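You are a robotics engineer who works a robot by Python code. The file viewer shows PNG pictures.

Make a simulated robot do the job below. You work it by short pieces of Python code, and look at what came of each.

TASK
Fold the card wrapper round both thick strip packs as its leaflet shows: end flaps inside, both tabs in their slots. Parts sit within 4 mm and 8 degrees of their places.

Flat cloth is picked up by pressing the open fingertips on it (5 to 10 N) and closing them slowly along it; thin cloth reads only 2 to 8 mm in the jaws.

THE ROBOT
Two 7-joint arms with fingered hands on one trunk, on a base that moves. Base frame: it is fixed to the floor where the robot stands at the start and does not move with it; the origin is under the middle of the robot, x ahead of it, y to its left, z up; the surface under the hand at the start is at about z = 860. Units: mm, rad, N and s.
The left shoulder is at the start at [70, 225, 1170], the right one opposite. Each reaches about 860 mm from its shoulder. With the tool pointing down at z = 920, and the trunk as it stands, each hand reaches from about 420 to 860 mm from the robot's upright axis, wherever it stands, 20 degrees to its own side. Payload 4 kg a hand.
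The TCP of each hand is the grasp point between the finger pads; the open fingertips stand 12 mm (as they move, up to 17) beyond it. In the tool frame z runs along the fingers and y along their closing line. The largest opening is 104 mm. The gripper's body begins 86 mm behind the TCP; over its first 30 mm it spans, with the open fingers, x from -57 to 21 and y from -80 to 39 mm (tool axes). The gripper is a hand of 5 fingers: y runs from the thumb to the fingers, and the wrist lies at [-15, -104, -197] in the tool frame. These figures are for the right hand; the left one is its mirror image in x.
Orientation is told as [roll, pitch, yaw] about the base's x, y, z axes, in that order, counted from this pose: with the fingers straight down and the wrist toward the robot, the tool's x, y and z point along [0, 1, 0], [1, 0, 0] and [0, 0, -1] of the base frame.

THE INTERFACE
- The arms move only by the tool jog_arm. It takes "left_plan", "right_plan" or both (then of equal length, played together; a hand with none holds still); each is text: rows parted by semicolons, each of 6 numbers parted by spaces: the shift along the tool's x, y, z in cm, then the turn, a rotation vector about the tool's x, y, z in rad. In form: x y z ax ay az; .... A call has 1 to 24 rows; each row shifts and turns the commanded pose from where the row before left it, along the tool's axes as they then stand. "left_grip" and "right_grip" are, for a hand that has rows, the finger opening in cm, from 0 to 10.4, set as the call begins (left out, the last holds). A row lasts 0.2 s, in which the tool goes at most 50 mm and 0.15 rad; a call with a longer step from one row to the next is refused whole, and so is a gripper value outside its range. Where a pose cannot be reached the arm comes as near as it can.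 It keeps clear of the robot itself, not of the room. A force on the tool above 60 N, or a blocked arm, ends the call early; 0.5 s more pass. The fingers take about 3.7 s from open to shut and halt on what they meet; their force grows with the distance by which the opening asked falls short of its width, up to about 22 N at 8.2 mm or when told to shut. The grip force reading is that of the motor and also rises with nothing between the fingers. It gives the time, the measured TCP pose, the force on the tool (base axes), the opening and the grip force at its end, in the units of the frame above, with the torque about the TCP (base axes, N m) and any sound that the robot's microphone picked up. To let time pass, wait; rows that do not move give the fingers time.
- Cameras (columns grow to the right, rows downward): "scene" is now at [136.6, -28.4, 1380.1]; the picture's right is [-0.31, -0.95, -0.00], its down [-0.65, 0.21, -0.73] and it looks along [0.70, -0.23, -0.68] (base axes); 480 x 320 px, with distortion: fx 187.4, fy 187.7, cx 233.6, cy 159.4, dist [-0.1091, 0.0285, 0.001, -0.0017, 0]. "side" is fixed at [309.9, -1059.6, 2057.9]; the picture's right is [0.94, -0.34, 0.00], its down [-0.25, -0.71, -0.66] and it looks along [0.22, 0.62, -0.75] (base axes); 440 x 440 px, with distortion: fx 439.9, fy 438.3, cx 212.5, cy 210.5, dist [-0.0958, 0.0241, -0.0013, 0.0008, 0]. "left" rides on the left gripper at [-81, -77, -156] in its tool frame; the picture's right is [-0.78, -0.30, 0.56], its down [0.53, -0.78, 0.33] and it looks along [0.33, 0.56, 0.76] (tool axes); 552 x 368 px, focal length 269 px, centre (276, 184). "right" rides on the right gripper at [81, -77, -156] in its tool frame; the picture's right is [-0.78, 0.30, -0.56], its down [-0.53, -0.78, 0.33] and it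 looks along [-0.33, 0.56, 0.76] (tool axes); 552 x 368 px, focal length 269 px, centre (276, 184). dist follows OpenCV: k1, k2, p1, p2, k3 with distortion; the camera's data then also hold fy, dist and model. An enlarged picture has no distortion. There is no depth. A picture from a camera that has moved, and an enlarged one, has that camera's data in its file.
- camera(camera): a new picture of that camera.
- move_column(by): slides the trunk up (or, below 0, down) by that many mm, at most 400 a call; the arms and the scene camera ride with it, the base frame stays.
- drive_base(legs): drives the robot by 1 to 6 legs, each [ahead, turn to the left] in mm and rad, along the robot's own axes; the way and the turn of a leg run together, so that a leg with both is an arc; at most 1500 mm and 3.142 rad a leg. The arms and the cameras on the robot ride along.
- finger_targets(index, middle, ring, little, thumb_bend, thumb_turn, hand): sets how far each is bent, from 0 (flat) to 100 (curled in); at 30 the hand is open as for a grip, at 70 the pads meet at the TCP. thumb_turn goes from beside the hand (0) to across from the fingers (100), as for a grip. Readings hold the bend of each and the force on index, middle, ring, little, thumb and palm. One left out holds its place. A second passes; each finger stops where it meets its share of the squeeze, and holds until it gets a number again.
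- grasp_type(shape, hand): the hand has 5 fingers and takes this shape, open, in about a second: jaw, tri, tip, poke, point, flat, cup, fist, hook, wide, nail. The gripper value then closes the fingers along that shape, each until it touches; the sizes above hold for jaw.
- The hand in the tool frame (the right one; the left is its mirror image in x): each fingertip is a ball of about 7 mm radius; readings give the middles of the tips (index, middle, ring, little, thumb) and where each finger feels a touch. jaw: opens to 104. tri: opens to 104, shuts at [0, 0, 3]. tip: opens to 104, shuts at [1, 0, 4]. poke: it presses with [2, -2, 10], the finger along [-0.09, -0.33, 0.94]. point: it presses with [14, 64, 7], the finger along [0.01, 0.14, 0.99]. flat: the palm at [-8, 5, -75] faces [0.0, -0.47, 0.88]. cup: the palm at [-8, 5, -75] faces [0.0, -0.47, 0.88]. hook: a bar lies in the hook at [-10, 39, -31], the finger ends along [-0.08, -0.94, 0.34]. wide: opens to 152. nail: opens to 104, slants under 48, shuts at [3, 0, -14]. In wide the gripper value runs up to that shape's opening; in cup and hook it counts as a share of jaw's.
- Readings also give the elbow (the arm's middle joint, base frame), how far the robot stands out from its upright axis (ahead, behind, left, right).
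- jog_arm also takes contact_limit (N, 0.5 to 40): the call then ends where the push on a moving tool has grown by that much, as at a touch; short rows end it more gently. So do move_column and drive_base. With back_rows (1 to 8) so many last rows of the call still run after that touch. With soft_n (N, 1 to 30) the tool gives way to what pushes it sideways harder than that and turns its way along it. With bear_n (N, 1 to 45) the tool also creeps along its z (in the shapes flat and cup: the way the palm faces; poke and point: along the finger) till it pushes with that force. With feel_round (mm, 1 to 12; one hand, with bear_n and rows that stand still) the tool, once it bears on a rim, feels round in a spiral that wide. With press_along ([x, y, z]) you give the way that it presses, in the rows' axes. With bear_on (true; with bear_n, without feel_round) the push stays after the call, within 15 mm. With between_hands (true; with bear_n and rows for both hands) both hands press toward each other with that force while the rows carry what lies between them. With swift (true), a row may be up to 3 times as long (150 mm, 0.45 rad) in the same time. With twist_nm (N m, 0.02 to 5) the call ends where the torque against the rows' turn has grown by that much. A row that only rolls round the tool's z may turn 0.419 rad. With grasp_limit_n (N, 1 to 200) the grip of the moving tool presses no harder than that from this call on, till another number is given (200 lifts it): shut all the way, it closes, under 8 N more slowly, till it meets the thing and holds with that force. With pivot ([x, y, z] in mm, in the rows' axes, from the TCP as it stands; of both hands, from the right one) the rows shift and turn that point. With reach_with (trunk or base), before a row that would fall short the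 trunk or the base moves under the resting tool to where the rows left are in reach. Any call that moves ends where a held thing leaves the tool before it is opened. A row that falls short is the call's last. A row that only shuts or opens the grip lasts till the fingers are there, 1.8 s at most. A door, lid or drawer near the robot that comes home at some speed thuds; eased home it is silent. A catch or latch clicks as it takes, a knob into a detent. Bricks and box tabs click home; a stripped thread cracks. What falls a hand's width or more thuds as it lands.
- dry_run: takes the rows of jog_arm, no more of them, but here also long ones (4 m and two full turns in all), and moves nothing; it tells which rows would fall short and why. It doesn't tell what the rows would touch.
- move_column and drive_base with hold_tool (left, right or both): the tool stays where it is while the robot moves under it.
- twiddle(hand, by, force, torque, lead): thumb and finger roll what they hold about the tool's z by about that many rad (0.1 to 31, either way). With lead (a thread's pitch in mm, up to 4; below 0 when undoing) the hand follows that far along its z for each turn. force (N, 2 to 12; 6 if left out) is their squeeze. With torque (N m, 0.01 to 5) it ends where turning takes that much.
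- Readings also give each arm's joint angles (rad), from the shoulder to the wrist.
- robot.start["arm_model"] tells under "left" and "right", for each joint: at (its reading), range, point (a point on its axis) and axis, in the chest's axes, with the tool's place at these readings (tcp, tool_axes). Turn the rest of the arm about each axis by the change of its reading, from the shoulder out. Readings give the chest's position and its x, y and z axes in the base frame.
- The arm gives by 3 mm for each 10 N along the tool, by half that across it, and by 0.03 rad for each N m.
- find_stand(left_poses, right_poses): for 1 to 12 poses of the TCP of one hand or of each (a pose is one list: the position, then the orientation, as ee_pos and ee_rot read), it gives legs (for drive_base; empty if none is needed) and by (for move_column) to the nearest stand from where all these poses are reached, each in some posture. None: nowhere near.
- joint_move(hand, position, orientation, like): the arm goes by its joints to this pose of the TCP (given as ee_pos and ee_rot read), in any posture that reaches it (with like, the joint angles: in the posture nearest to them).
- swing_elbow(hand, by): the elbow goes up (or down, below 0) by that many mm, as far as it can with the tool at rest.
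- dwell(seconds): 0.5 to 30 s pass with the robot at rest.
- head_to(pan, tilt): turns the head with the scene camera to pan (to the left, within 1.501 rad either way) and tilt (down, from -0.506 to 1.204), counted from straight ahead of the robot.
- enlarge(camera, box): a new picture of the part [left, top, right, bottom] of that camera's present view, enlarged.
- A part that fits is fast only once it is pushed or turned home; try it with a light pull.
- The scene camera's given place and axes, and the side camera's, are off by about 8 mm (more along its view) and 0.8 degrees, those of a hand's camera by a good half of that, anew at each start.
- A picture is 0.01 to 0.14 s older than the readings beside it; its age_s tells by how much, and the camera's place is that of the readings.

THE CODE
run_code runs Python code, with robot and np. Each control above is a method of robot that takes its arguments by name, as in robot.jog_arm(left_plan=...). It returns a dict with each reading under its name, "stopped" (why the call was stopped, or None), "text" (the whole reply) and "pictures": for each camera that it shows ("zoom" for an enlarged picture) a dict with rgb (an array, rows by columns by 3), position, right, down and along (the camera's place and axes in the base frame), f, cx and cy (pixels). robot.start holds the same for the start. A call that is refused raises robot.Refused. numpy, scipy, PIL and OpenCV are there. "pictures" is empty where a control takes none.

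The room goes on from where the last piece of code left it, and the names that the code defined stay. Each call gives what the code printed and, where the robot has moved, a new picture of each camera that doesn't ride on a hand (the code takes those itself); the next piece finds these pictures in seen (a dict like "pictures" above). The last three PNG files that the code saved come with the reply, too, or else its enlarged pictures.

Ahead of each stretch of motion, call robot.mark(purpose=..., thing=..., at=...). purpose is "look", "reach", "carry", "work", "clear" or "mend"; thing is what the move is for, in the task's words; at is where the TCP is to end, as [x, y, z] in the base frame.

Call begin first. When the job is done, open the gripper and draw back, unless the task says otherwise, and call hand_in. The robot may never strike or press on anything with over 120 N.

Request:
begin()

```text
The code runs in /workdir/runs/start0.
t: 0.0
left_ee_pos: [576.2, -91.5, 1181.9]
left_ee_rot: [0.002, -0.001, 0.0]
left_wrist_force: [0.4, 0.0, -0.1]
left_ft_torque: [-0.02, 0.03, -0.02]
left_grip_width: 103.5
left_grasp_force: 0.3
left_shape: jaw
left_bend: [30.0, 30.0, 30.0, 30.0, 30.0, 97.0]
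left_finger forces: [0.0, 0.0, 0.0, 0.0, 0.1, 0.1]
left_fingertips: [[-6.0, 58.4, 3.0], [10.3, 58.9, 3.8], [27.7, 60.5, 0.1], [42.9, 57.0, -19.0], [-0.1, -58.8, 1.9]]
left_joint angles: [1.972, 0.003, -1.457, 1.232, -1.838, 1.595, -1.929]
left_elbow: [375.6, 206.7, 1303.3]
right_ee_pos: [351.6, -499.6, 1116.1]
right_ee_rot: [0.001, -0.001, 0.0]
right_wrist_force: [0.1, 0.2, -0.7]
right_ft_torque: [0.01, 0.01, 0.0]
right_grip_width: 103.8
right_grasp_force: 0.1
right_shape: jaw
right_bend: [30.0, 30.0, 30.0, 30.0, 30.0, 97.0]
right_finger forces: [0.0, 0.1, 0.0, 0.1, 0.0, 0.0]
right_fingertips: [[5.5, 58.7, 3.0], [-10.7, 58.3, 4.7], [-28.0, 58.8, 0.2], [-42.5, 56.7, -19.3], [-0.9, -59.1, 1.8]]
right_joint angles: [-0.063, 1.173, 0.986, 2.046, 1.401, -1.911, 0.141]
right_elbow: [74.6, -536.4, 1056.6]
trunk travel left (down, up): [-665.0, 275.0]
robot x, y, heading: [-1.0, -1.5, 0.003]
stands out: [654.0, 270.0, 308.0, 599.0]
chest position: [0.1, 0.7, 1169.5]
chest axes: [[1.0, 0.0, -0.0002], [0.0, 1.0, 0.0002], [0.0002, -0.0002, 1.0]]
head pan, tilt: [-0.314, 0.745]
at 0 s; pictures: scene, side
```

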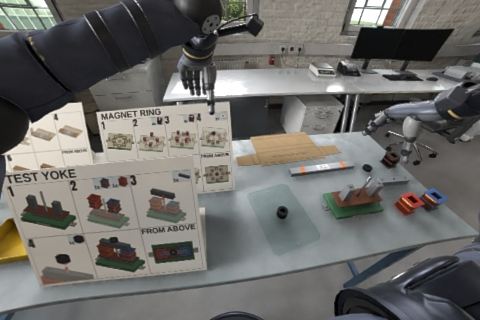

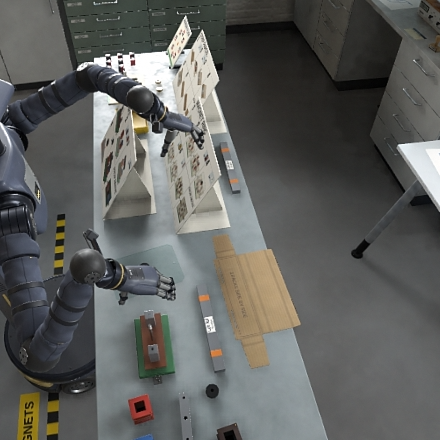

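```python
from PIL import Image
import cv2
def save(p,name,s=1):
    im=Image.fromarray(p['rgb'] if isinstance(p,dict) else p)
    if s!=1: im=im.resize((int(im.width*s),int(im.height*s)),Image.LANCZOS)
    im.save(name)
print(robot.start.keys())
print({k:v for k,v in robot.start['pictures']['scene'].items() if k!='rgb'})
print(robot.start['arm_model'])
a=robot.enlarge(camera='side',box=[180,220,320,380]); save(a['pictures']['zoom'],'a.png')
print(a['pictures']['zoom']['rgb'].shape)
a=robot.enlarge(camera='side',box=[80,0,280,240]); save(a['pictures']['zoom'],'b.png')
a=robot.enlarge(camera='scene',box=[0,80,120,180]); save(a['pictures']['zoom'],'c.png')
```

```text
dict_keys(['stopped', 'text', 't', 'left_ee_pos', 'left_ee_rot', 'left_wrist_force', 'left_ft_torque', 'left_grip_width', 'left_grasp_force', 'left_shape', 'left_bend', 'left_finger forces', 'left_fingertips', 'left_joint angles', 'left_elbow', 'right_ee_pos', 'right_ee_rot', 'right_wrist_force', 'right_ft_torque', 'right_grip_width', 'right_grasp_force', 'right_shape', 'right_bend', 'right_finger forces', 'right_fingertips', 'right_joint angles', 'right_elbow', 'trunk travel left (down, up)', 'robot x, y, heading', 'stands out', 'chest position', 'chest axes', 'head pan, tilt', 'pictures', 'arm_model'])
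{'position': array([ 136.6,  -28.4, 1380.1]), 'right': array([-3.090e-01, -9.511e-01, -2.000e-04]), 'down': array([-0.6451,  0.2097, -0.7348]), 'along': array([ 0.6988, -0.2269, -0.6783]), 'f': 187.4, 'cx': 233.6, 'cy': 159.4, 'fy': 187.7, 'dist': array([-0.1091,  0.0285,  0.001 , -0.0017,  0.    ]), 'model': 'radial', 'age_s': 0.029}
{'left': {'at': [1.97292, 0.00384, -1.45665, 1.23273, -1.83783, 1.59471, -1.92929], 'range': [[-1.15192, 2.96706], [-0.40143, 2.56563], [-2.56563, 2.56563], [0.03491, 2.51327], [-2.86234, 2.86234], [-2.00713, 2.00713], [-3.00197, 3.00197]], 'point': [[69.8, 155.3, 0.0], [69.8, 225.3, 0.0], [160.9, 225.7, 38.8], [372.6, 206.7, 131.4], [416.7, 120.5, 160.9], [472.8, -76.8, 209.4], [505.9, -76.8, 165.5]], 'axis': [[0.0, -1.0, 0.0002], [-0.3916, 0.0002, 0.9201], [-0.9201, -0.0038, -0.3916], [0.3894, -0.1141, -0.914], [-0.2663, 0.936, -0.2303], [0.7477, 0.3514, 0.5634], [-0.6017, -0.0002, 0.7987]], 'slides': [False, False, False, False, False, False, False], 'tcp': [577.3, -91.8, 12.2], 'tool_axes': [[-0.0007, 1.0, -0.0002], [1.0, 0.0007, -0.0001], [-0.0001, -0.0002, -1.0]]}, 'right': {'at': [-0.06336, 1.17234, 0.98663, 2.04483, 1.4008, -1.91131, 0.14137], 'range': [[-1.15192, 2.96706], [-0.40143, 2.56563], [-2.56563, 2.56563], [0.03491, 2.51327], [-2.86234, 2.86234], [-2.00713, 2.00713], [-3.00197, 3.00197]], 'point': [[69.8, -154.7, 0.1], [69.8, -224.7, 0.1], [67.4, -316.0, -38.2], [73.7, -535.4, -112.9], [132.7, -541.5, -31.0], [247.4, -513.5, 143.7], [280.5, -513.5, 99.7]], 'axis': [[0.0, -1.0, 0.0002], [-0.998, 0.0, 0.0632], [-0.0245, -0.9217, -0.387], [-0.8004, -0.2139, 0.5601], [0.5442, 0.1329, 0.8284], [0.1126, -0.99, 0.0848], [0.6019, 0.0, -0.7986]], 'slides': [False, False, False, False, False, False, False], 'tcp': [351.9, -498.5, -53.6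], 'tool_axes': [[-0.0001, 1.0, -0.0001], [1.0, 0.0001, 0.0001], [0.0001, -0.0001, -1.0]]}}
(440, 440, 3)
at 0 s; pictures: a.png, b.png, c.png
```

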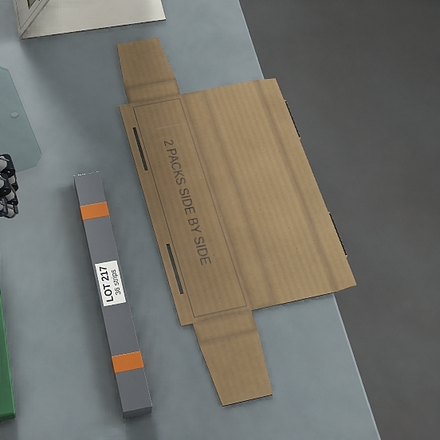

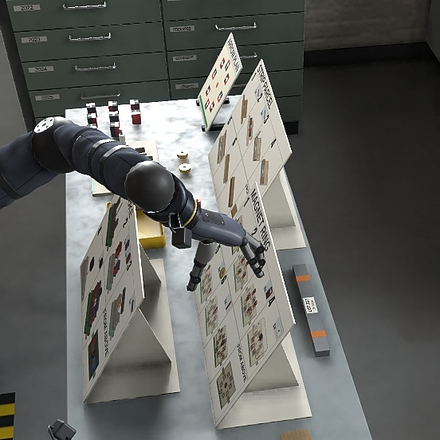

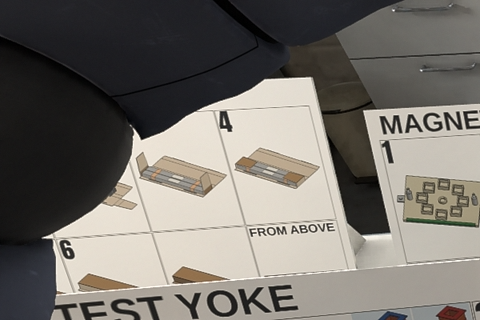

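```python
a=robot.camera(camera='left'); save(a['pictures']['left'],'a.png',1.6)
a=robot.camera(camera='right'); save(a['pictures']['right'],'b.png',1.6)
a=robot.camera(camera='side'); save(a['pictures']['side'],'c.png',2.2)
```

```text
at 0 s; pictures: a.png, b.png, c.png
```

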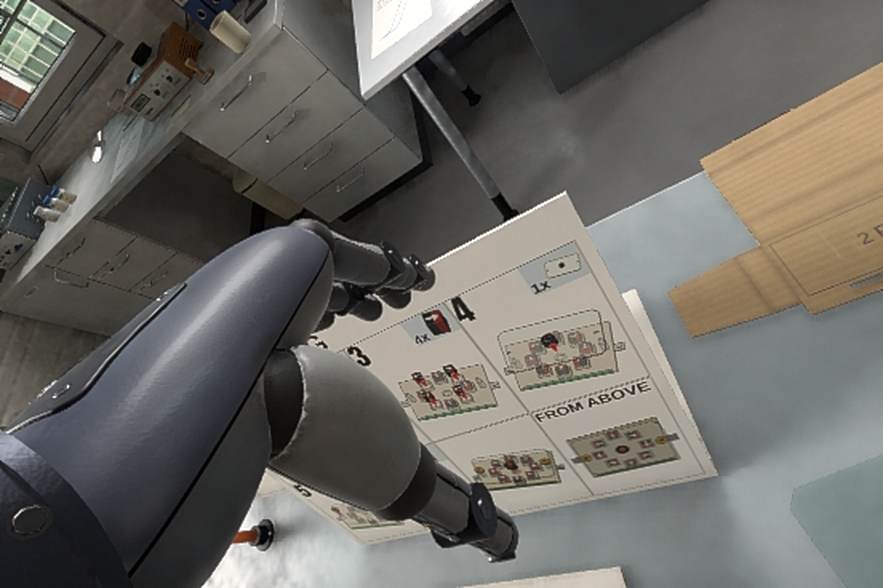

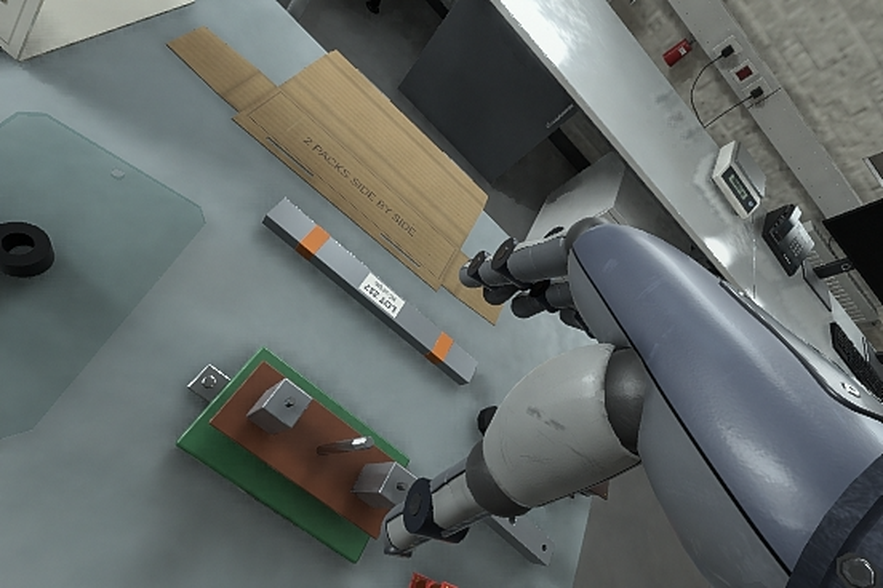

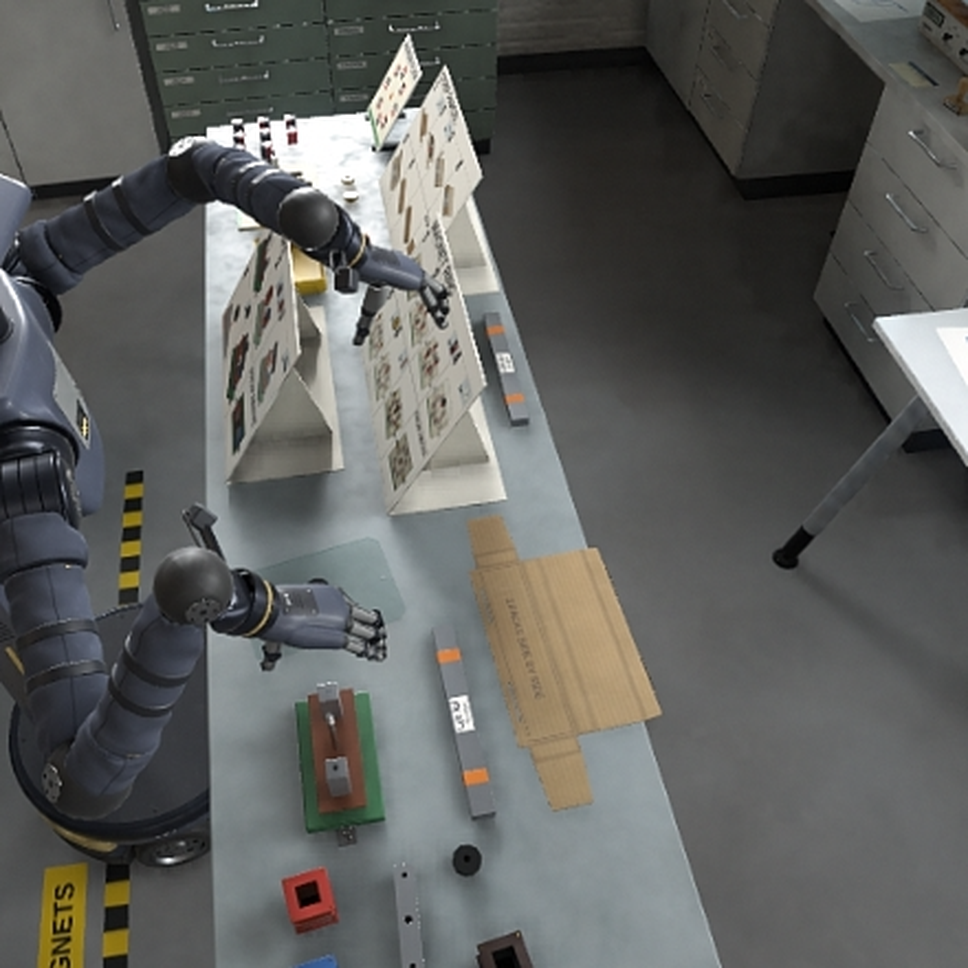

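```python
from scipy.spatial.transform import Rotation as Rot
np.set_printoptions(precision=1,suppress=True,linewidth=160)
def ray(p,u,v):
    f=p['f'];fy=p.get('fy',f)
    if p.get('dist') is not None:
        K=np.array([[f,0,p['cx']],[0,fy,p['cy']],[0,0,1]])
        x,y=cv2.undistortPointsIter(np.array([[[u,v]]],float),K,np.array(p['dist'],float),None,None,(3,100,1e-9))[0,0]
    else: x=(u-p['cx'])/f;y=(v-p['cy'])/fy
    d=np.array(p['right'])*x+np.array(p['down'])*y+np.array(p['along'])
    return np.array(p['position'],float),d/np.linalg.norm(d)
def hit(p,u,v,z=860):
    o,d=ray(p,u,v); return o+d*(z-o[2])/d[2]
def proj(p,P):
    P=np.atleast_2d(np.array(P,float))-np.array(p['position'])
    x=P@p['right']/(P@p['along']);y=P@p['down']/(P@p['along'])
    if p.get('dist') is not None:
        k1,k2,p1,p2,k3=p['dist'];r2=x*x+y*y;g=1+k1*r2+k2*r2*r2+k3*r2**3
        x,y=x*g+2*p1*x*y+p2*(r2+2*x*x),y*g+p1*(r2+2*y*y)+2*p2*x*y
    return np.c_[p['f']*x+p['cx'],p.get('fy',p['f'])*y+p['cy']]
def tri(*obs):
    A=np.zeros((3,3));b=np.zeros(3);rs=[ray(*o) for o in obs]
    for o,d in rs:
        M=np.eye(3)-np.outer(d,d);A+=M;b+=M@o
    X=np.linalg.solve(A,b)
    return X,[round(float(np.linalg.norm(np.cross(X-o,d))),1) for o,d in rs]
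side0=robot.camera(camera='side')['pictures']['side']
scene0=robot.camera(camera='scene')['pictures']['scene']
L0=robot.camera(camera='left')['pictures']['left']
R0=robot.camera(camera='right')['pictures']['right']
for n,(u,v) in dict(tn1=(207,128),tn2=(213,960),tf1=(722,965),tf2=(497,290),mr1=(387,516),mr2=(507,498),ty1=(227,484),ty2=(344,469),sp=(498,292),w1=(470,572),w2=(597,548),w3=(662,714),w4=(518,747),f1=(470,520),f2=(503,516),f3=(557,809),f4=(593,803)).items():
    print(n,hit(side0,u/2.2,v/2.2))
for n,(u,v) in dict(a=(443,628),b=(484,810),c=(491,313),d=(519,419)).items():
    print(n,hit(side0,u/2.2,v/2.2,878))
print(tri((side0,485/2.2,386/2.2),(L0,566/1.6,191/1.6),(scene0,229,101)))
print(tri((side0,300/2.2,355/2.2),(scene0,192,155)))
save(scene0,'a.png',2.4)
z1=robot.enlarge(camera='right',box=[90,0,330,220])['pictures']['zoom'];save(z1,'b.png',2)
z2=robot.enlarge(camera='side',box=[195,130,265,200])['pictures']['zoom'];save(z2,'c.png',2)
```

```text
tn1 [ 427.9 1154.   860. ]
tn2 [ 124.6 -699.1  860. ]
tf1 [ 678.  -901.3  860. ]
tf2 [865.7 331.  860. ]
mr1 [ 504.2 -136.2  860. ]
mr2 [ 694.8 -165.2  860. ]
ty1 [277.4  13.8 860. ]
ty2 [465.5 -18.7 860. ]
sp [865.3 324.5 860. ]
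w1 [ 591.1 -280.3  860. ]
w2 [ 789.  -303.7  860. ]
w3 [ 756.4 -587.9  860. ]
w4 [ 556. -566.  860.]
f1 [ 624.3 -187.3  860. ]
f2 [ 675.8 -197.2  860. ]
f3 [ 571.5 -661.5  860. ]
f4 [ 617.6 -669.9  860. ]
a [ 518.5 -369.9  878. ]
b [ 481.5 -637.9  878. ]
c [822.4 249.7 878. ]
d [770.1 -24.9 878. ]
(array([ 651.3, -177.6, 1133.2]), [2.6, 6.0, 6.0])
(array([ 424.4,  -35.1, 1138.3]), [1.0, 1.0])
at 0 s; pictures: a.png, b.png, c.png
```

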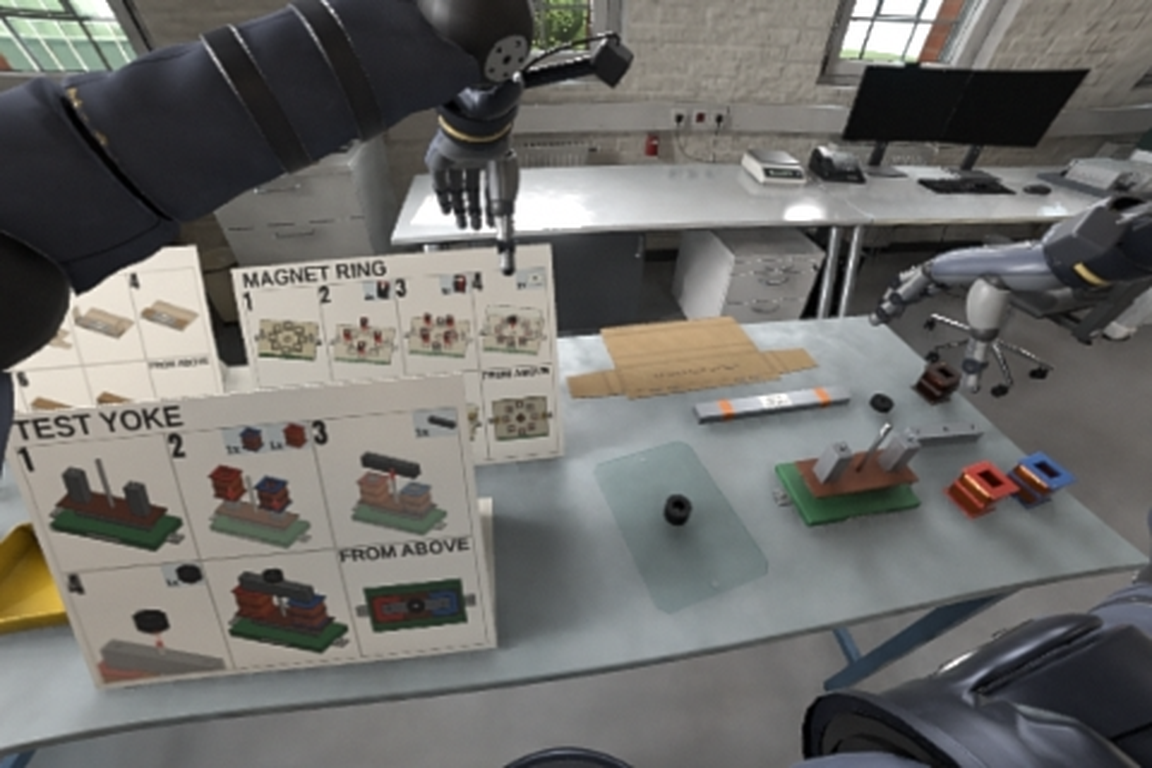

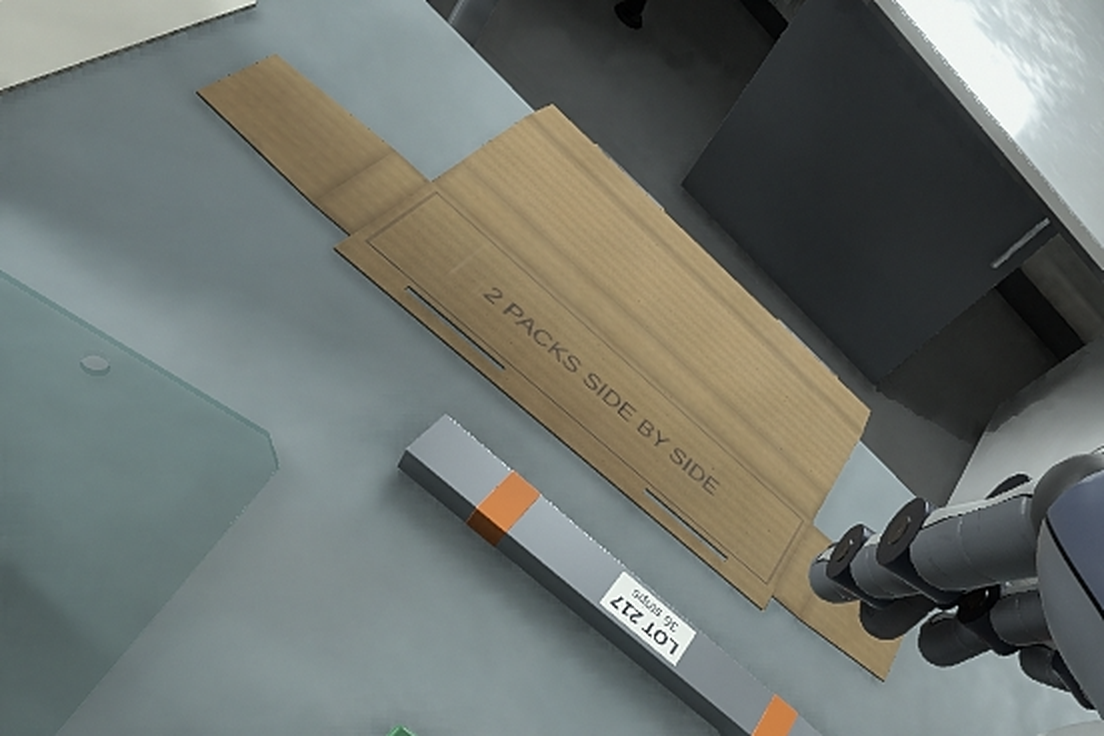

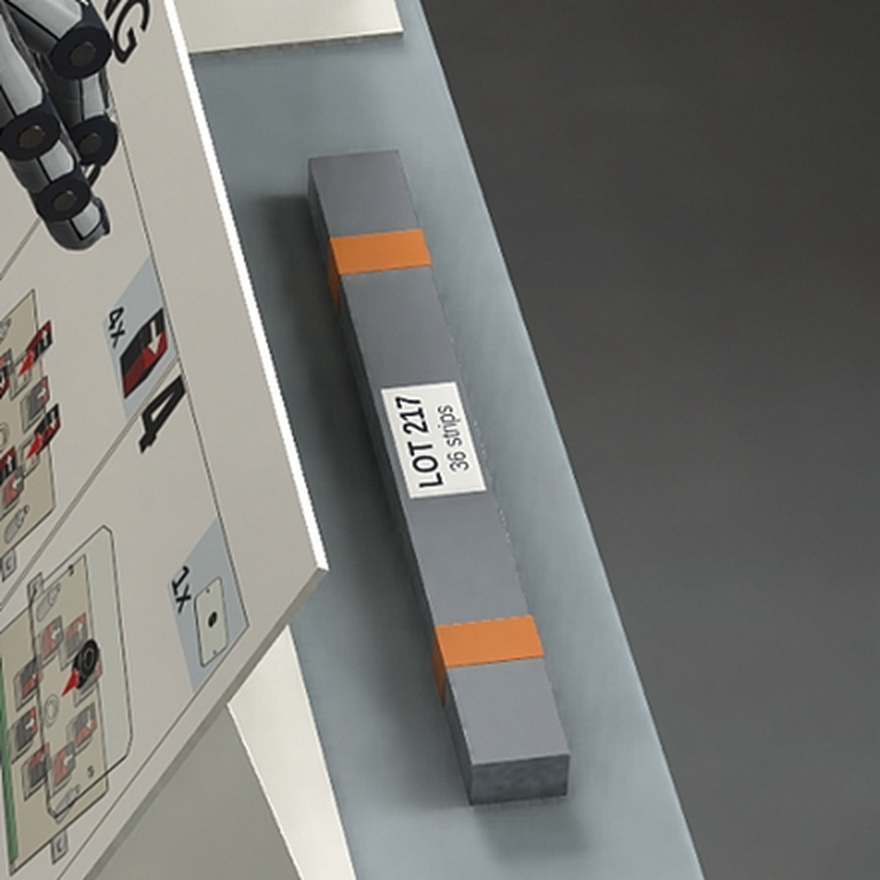

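```python
z3=robot.enlarge(camera='side',box=[160,25,230,95])['pictures']['zoom'];save(z3,'a.png',2)
z4=robot.enlarge(camera='side',box=[160,65,230,135])['pictures']['zoom'];save(z4,'b.png',2)
z5=robot.enlarge(camera='side',box=[232,275,307,350])['pictures']['zoom'];save(z5,'c.png',2)
```

```text
at 0 s; pictures: a.png, b.png, c.png
```

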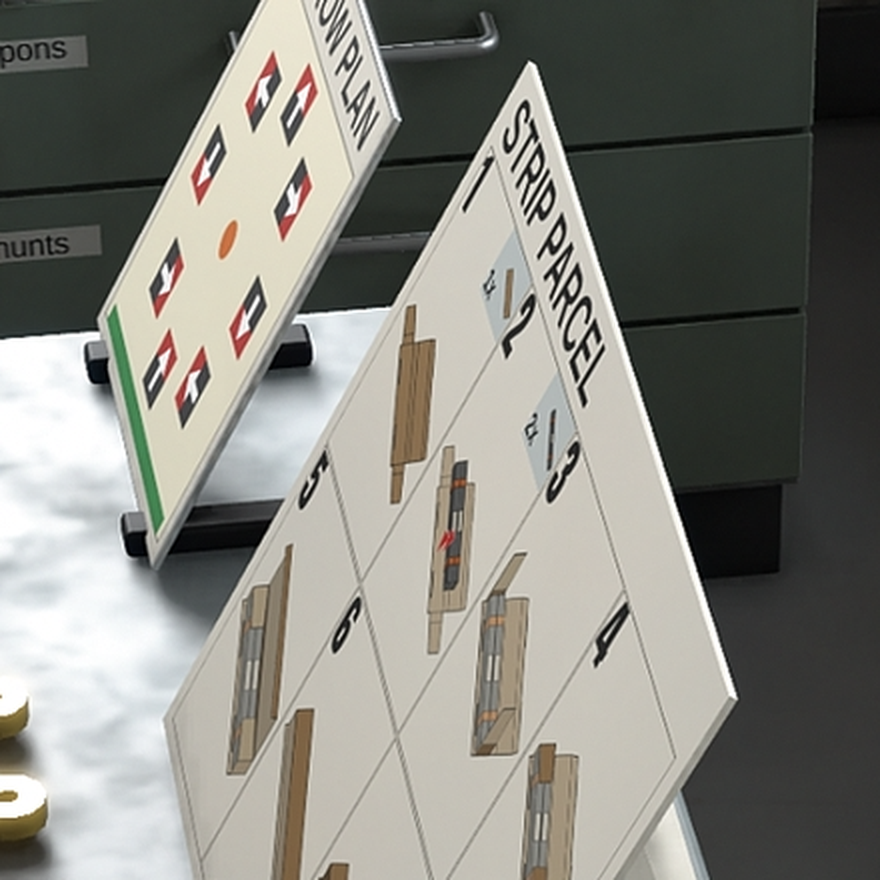

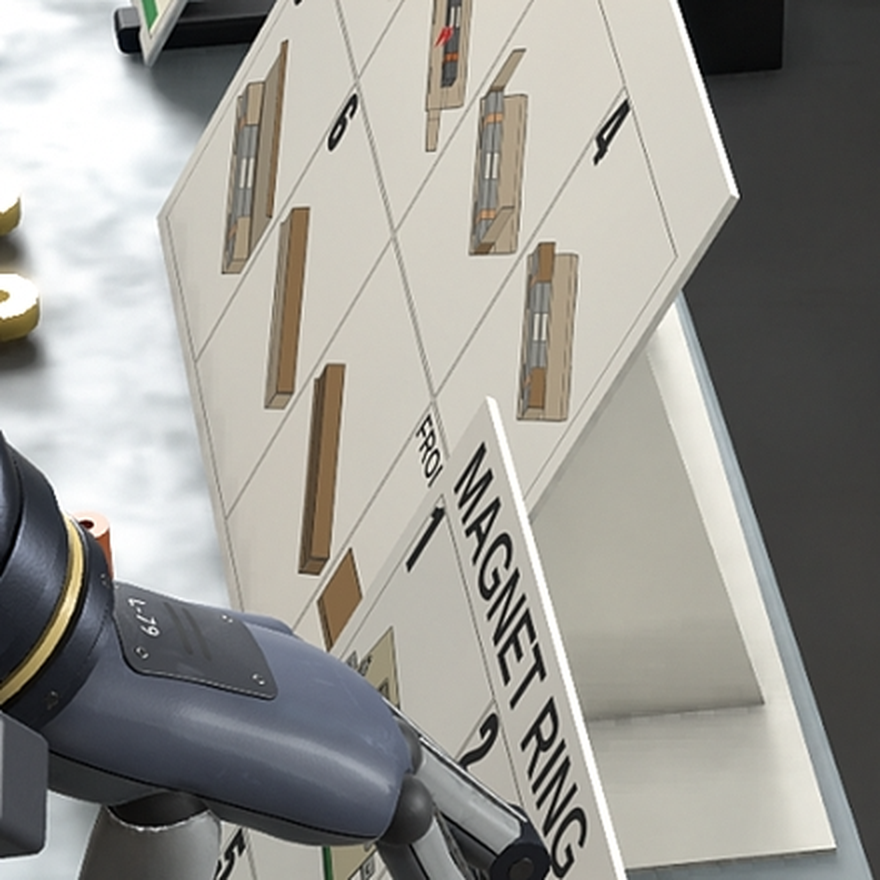

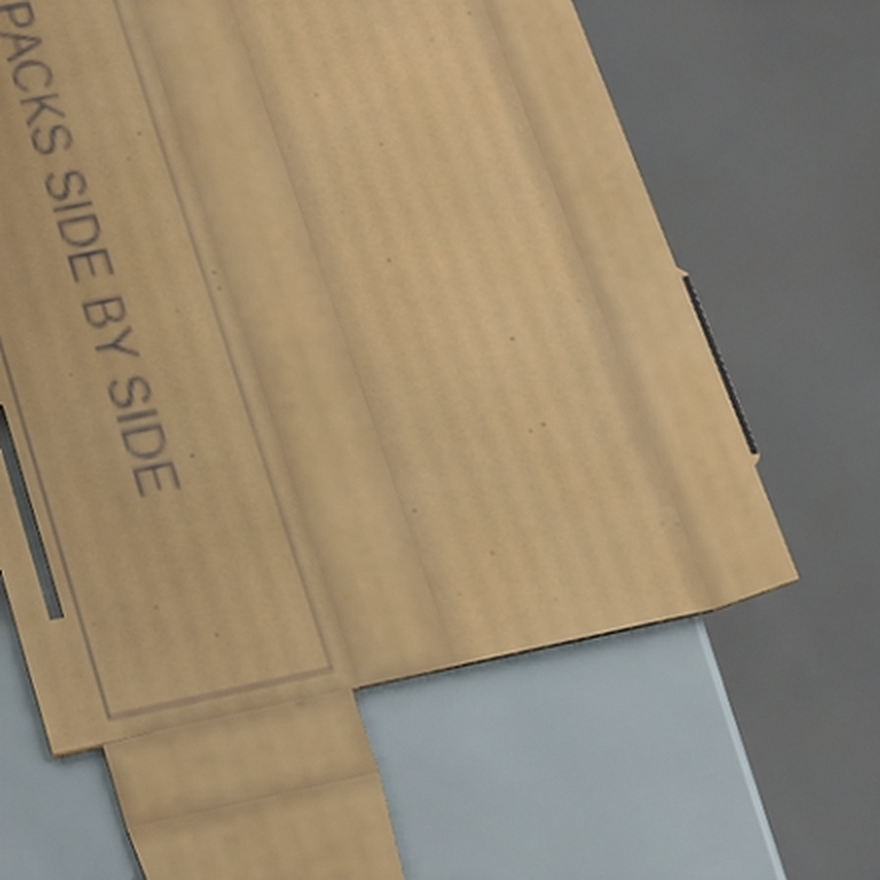

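```python
def hitplane(p,u,v,P0,n):
    o,d=ray(p,u,v); return o+d*((P0-o)@n)/(d@n)
TL=hit(z3,528/2,62/2,1135);TR=hit(z3,730/2,697/2,1135);BL=hit(z3,164/2,718/2,864)
print(TL,TR,BL)
ex=(TR-TL);W=np.linalg.norm(ex);ex/=W;ey=BL-TL;H=np.linalg.norm(ey);ey/=H
print(W,H,ex@ey)
def rect(p,O,ex,ey,x0,x1,y0,y1,s):
    xs=np.arange(x0,x1,1/s);ys=np.arange(y0,y1,1/s)
    X,Y=np.meshgrid(xs,ys);P=O+X.reshape(-1,1)*ex+Y.reshape(-1,1)*ey
    uv=proj(p,P).astype(np.float32).reshape(len(ys),len(xs),2)
    return cv2.remap(p['rgb'],uv[...,0],uv[...,1],cv2.INTER_CUBIC)
A=rect(z3,TL,ex,ey,0,W,0,H,3.2);B=rect(z4,TL,ex,ey,0,W,0,H,3.2)
C=np.where((cv2.erode(A.max(2),np.ones((25,25)))>0)[...,None],A,np.maximum(A,B))
save(C,'a.png')
z6=robot.enlarge(camera='side',box=[188,40,212,64])['pictures']['zoom']
save(rect(z6,TL,ex,ey,0,130,20,150,7),'b.png')
z7=robot.enlarge(camera='scene',box=[20,112,95,162])['pictures']['zoom'];save(z7,'c.png',2)
```

```text
[ 895.8  726.4 1135. ] [ 822.5  312.8 1135. ] [753.8 777.8 864. ]
420.00598012083884 310.2611966116212 -0.08314056033140899
at 0 s; pictures: a.png, b.png, c.png
```

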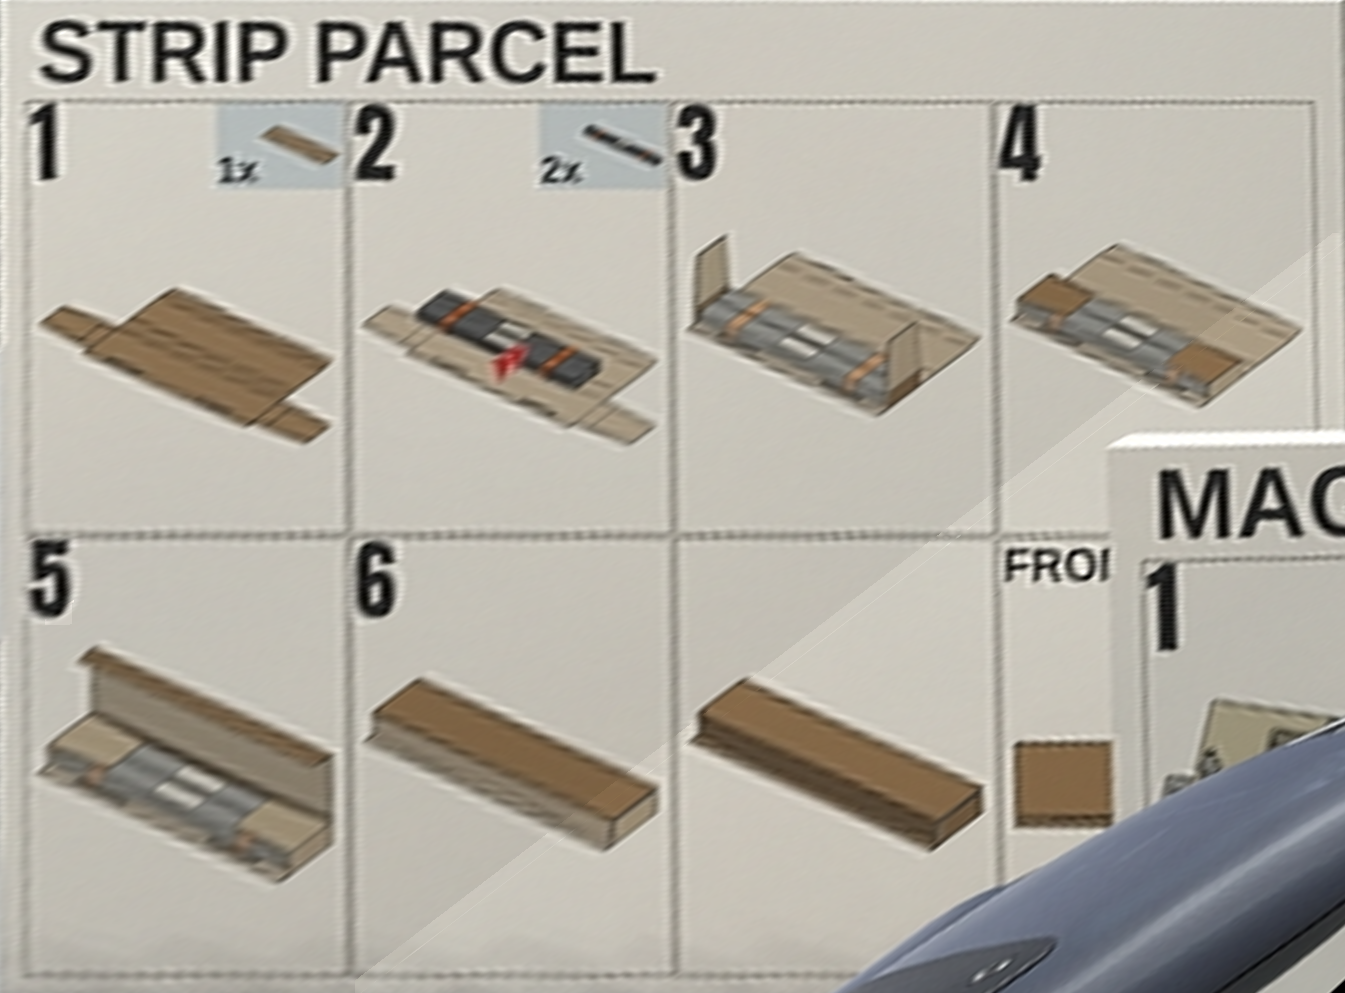

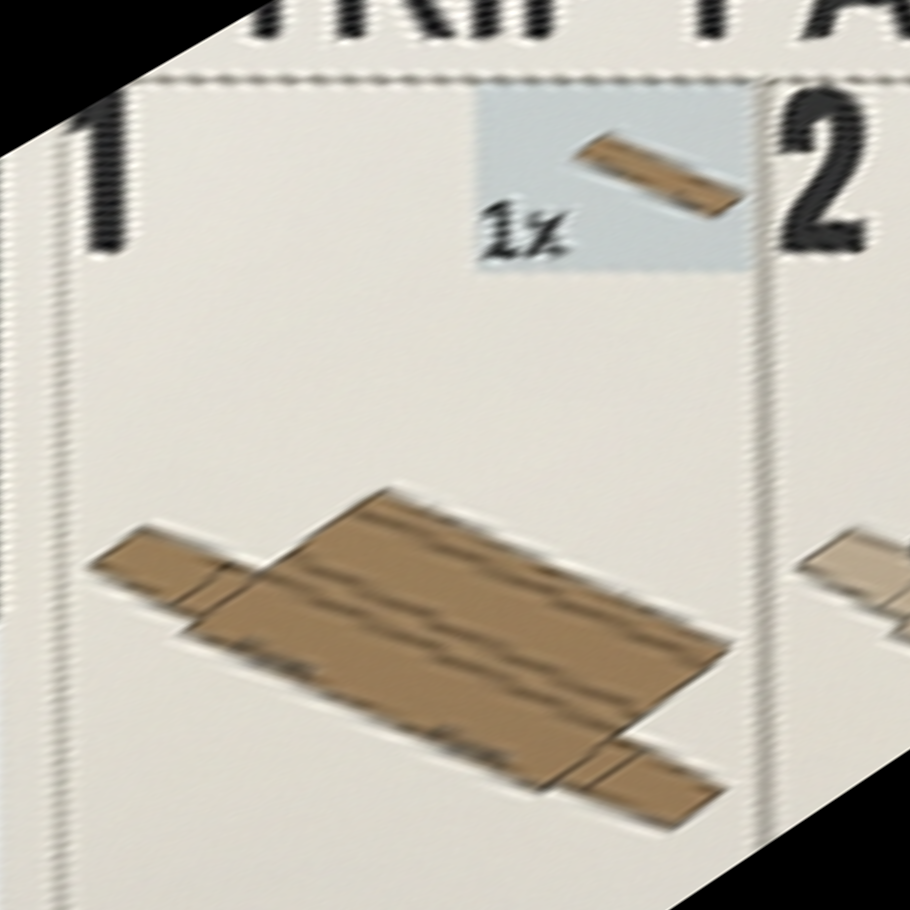

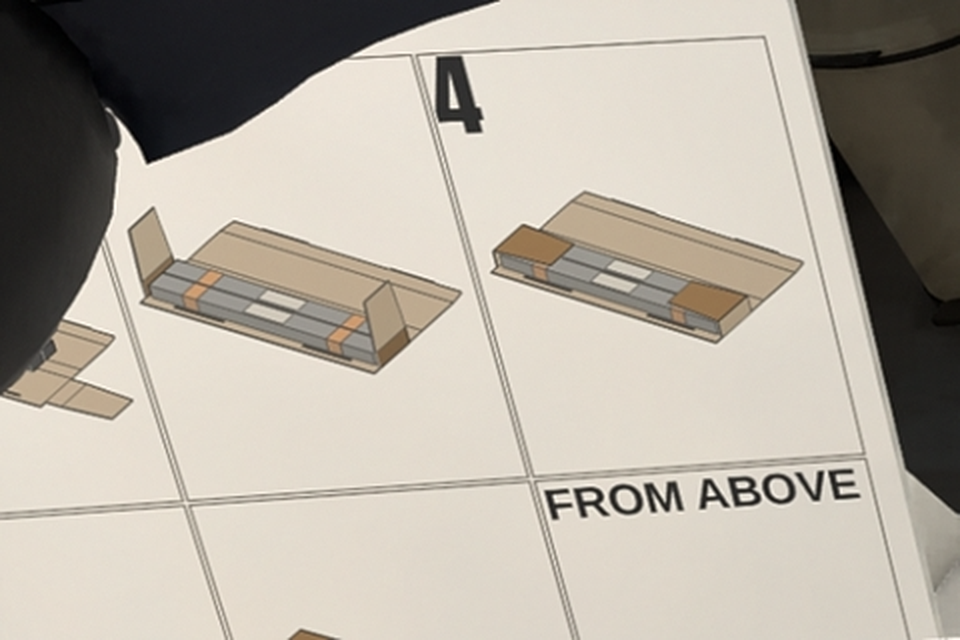

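```python
TH=np.radians(-9.3)
def uv(P): P=np.array(P,float); return np.array([P[0]*np.cos(TH)+P[1]*np.sin(TH),-P[0]*np.sin(TH)+P[1]*np.cos(TH),*P[2:]])
X=tri((side0,875/2.2,318/2.2),(scene0,392/2.4,238/2.4));print('bench corner',X,uv(X[0]))
for n,(u,v) in dict(cab=(497,75),cab2=(646,55),c3=(742,198),c4=(815,295),leg=(785,562),c5=(905,452)).items(): print(n,hit(side0,u/2.2,v/2.2,0),uv(hit(side0,u/2.2,v/2.2,0)))
for n,(u,v) in dict(ch1=(928,327),ch2=(1002,392),ch3=(1043,380),ch4=(933,360)).items(): print(n,hit(scene0,u/2.4,v/2.4,0),uv(hit(scene0,u/2.4,v/2.4,0)))
for n,(u,v) in dict(c1=(868,315),c2=(1148,560),c3=(560,337),c4=(0,755)).items(): print(n,hit(scene0,u/2.4,v/2.4),uv(hit(scene0,u/2.4,v/2.4)))
zs0=robot.enlarge(camera='scene',box=[230,115,360,200])['pictures']['zoom']
zl0=robot.enlarge(camera='left',box=[400,80,552,220])['pictures']['zoom']
save(zs0,'a.png',2.4);save(zl0,'b.png',2)
robot.mark(purpose='look',thing='way round the table to the second strip pack',at=[351.6,-499.6,1116.1])
r=robot.head_to(pan=-1.1,tilt=0.6)
scene1=robot.camera(camera='scene')['pictures']['scene'];save(scene1,'c.png',2.4)
```

```text
bench corner (array([1602.7,   77.1,  771. ]), [12.6, 12.6]) [1569.2  335.1  771. ]
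cab [1805.6 2755.1    0. ] [1336.6 3010.7    0. ]
cab2 [2526.3 2717.8    0. ] [2053.9 3090.3    0. ]
c3 [2336.6 1542.5    0. ] [2056.6 1899.8    0. ]
c4 [2273.5  952.3    0. ] [2089.7 1307.1    0. ]
leg [1578.8   29.3    0. ] [1553.4  284.     0. ]
c5 [2123.1  246.7    0. ] [2055.3  586.6    0. ]
ch1 [ 1356.1 -2629.4     0. ] [ 1763.2 -2375.7     0. ]
ch2 [  832.  -2517.9     0. ] [ 1227.9 -2350.4     0. ]
ch3 [  822.  -2832.6     0. ] [ 1268.9 -2662.6     0. ]
ch4 [ 1127.  -2382.6     0. ] [ 1497.2 -2169.2     0. ]
c1 [ 671.9 -906.8  860. ] [ 809.6 -786.3  860. ]
c2 [ 118.6 -822.   860. ] [ 249.9 -792.   860. ]
c3 [ 795.1 -241.   860. ] [ 823.6 -109.3  860. ]
c4 [345.5 457.2 860. ] [267.1 507.1 860. ]
at 2 s; pictures: scene, side, a.png, b.png, c.png
```

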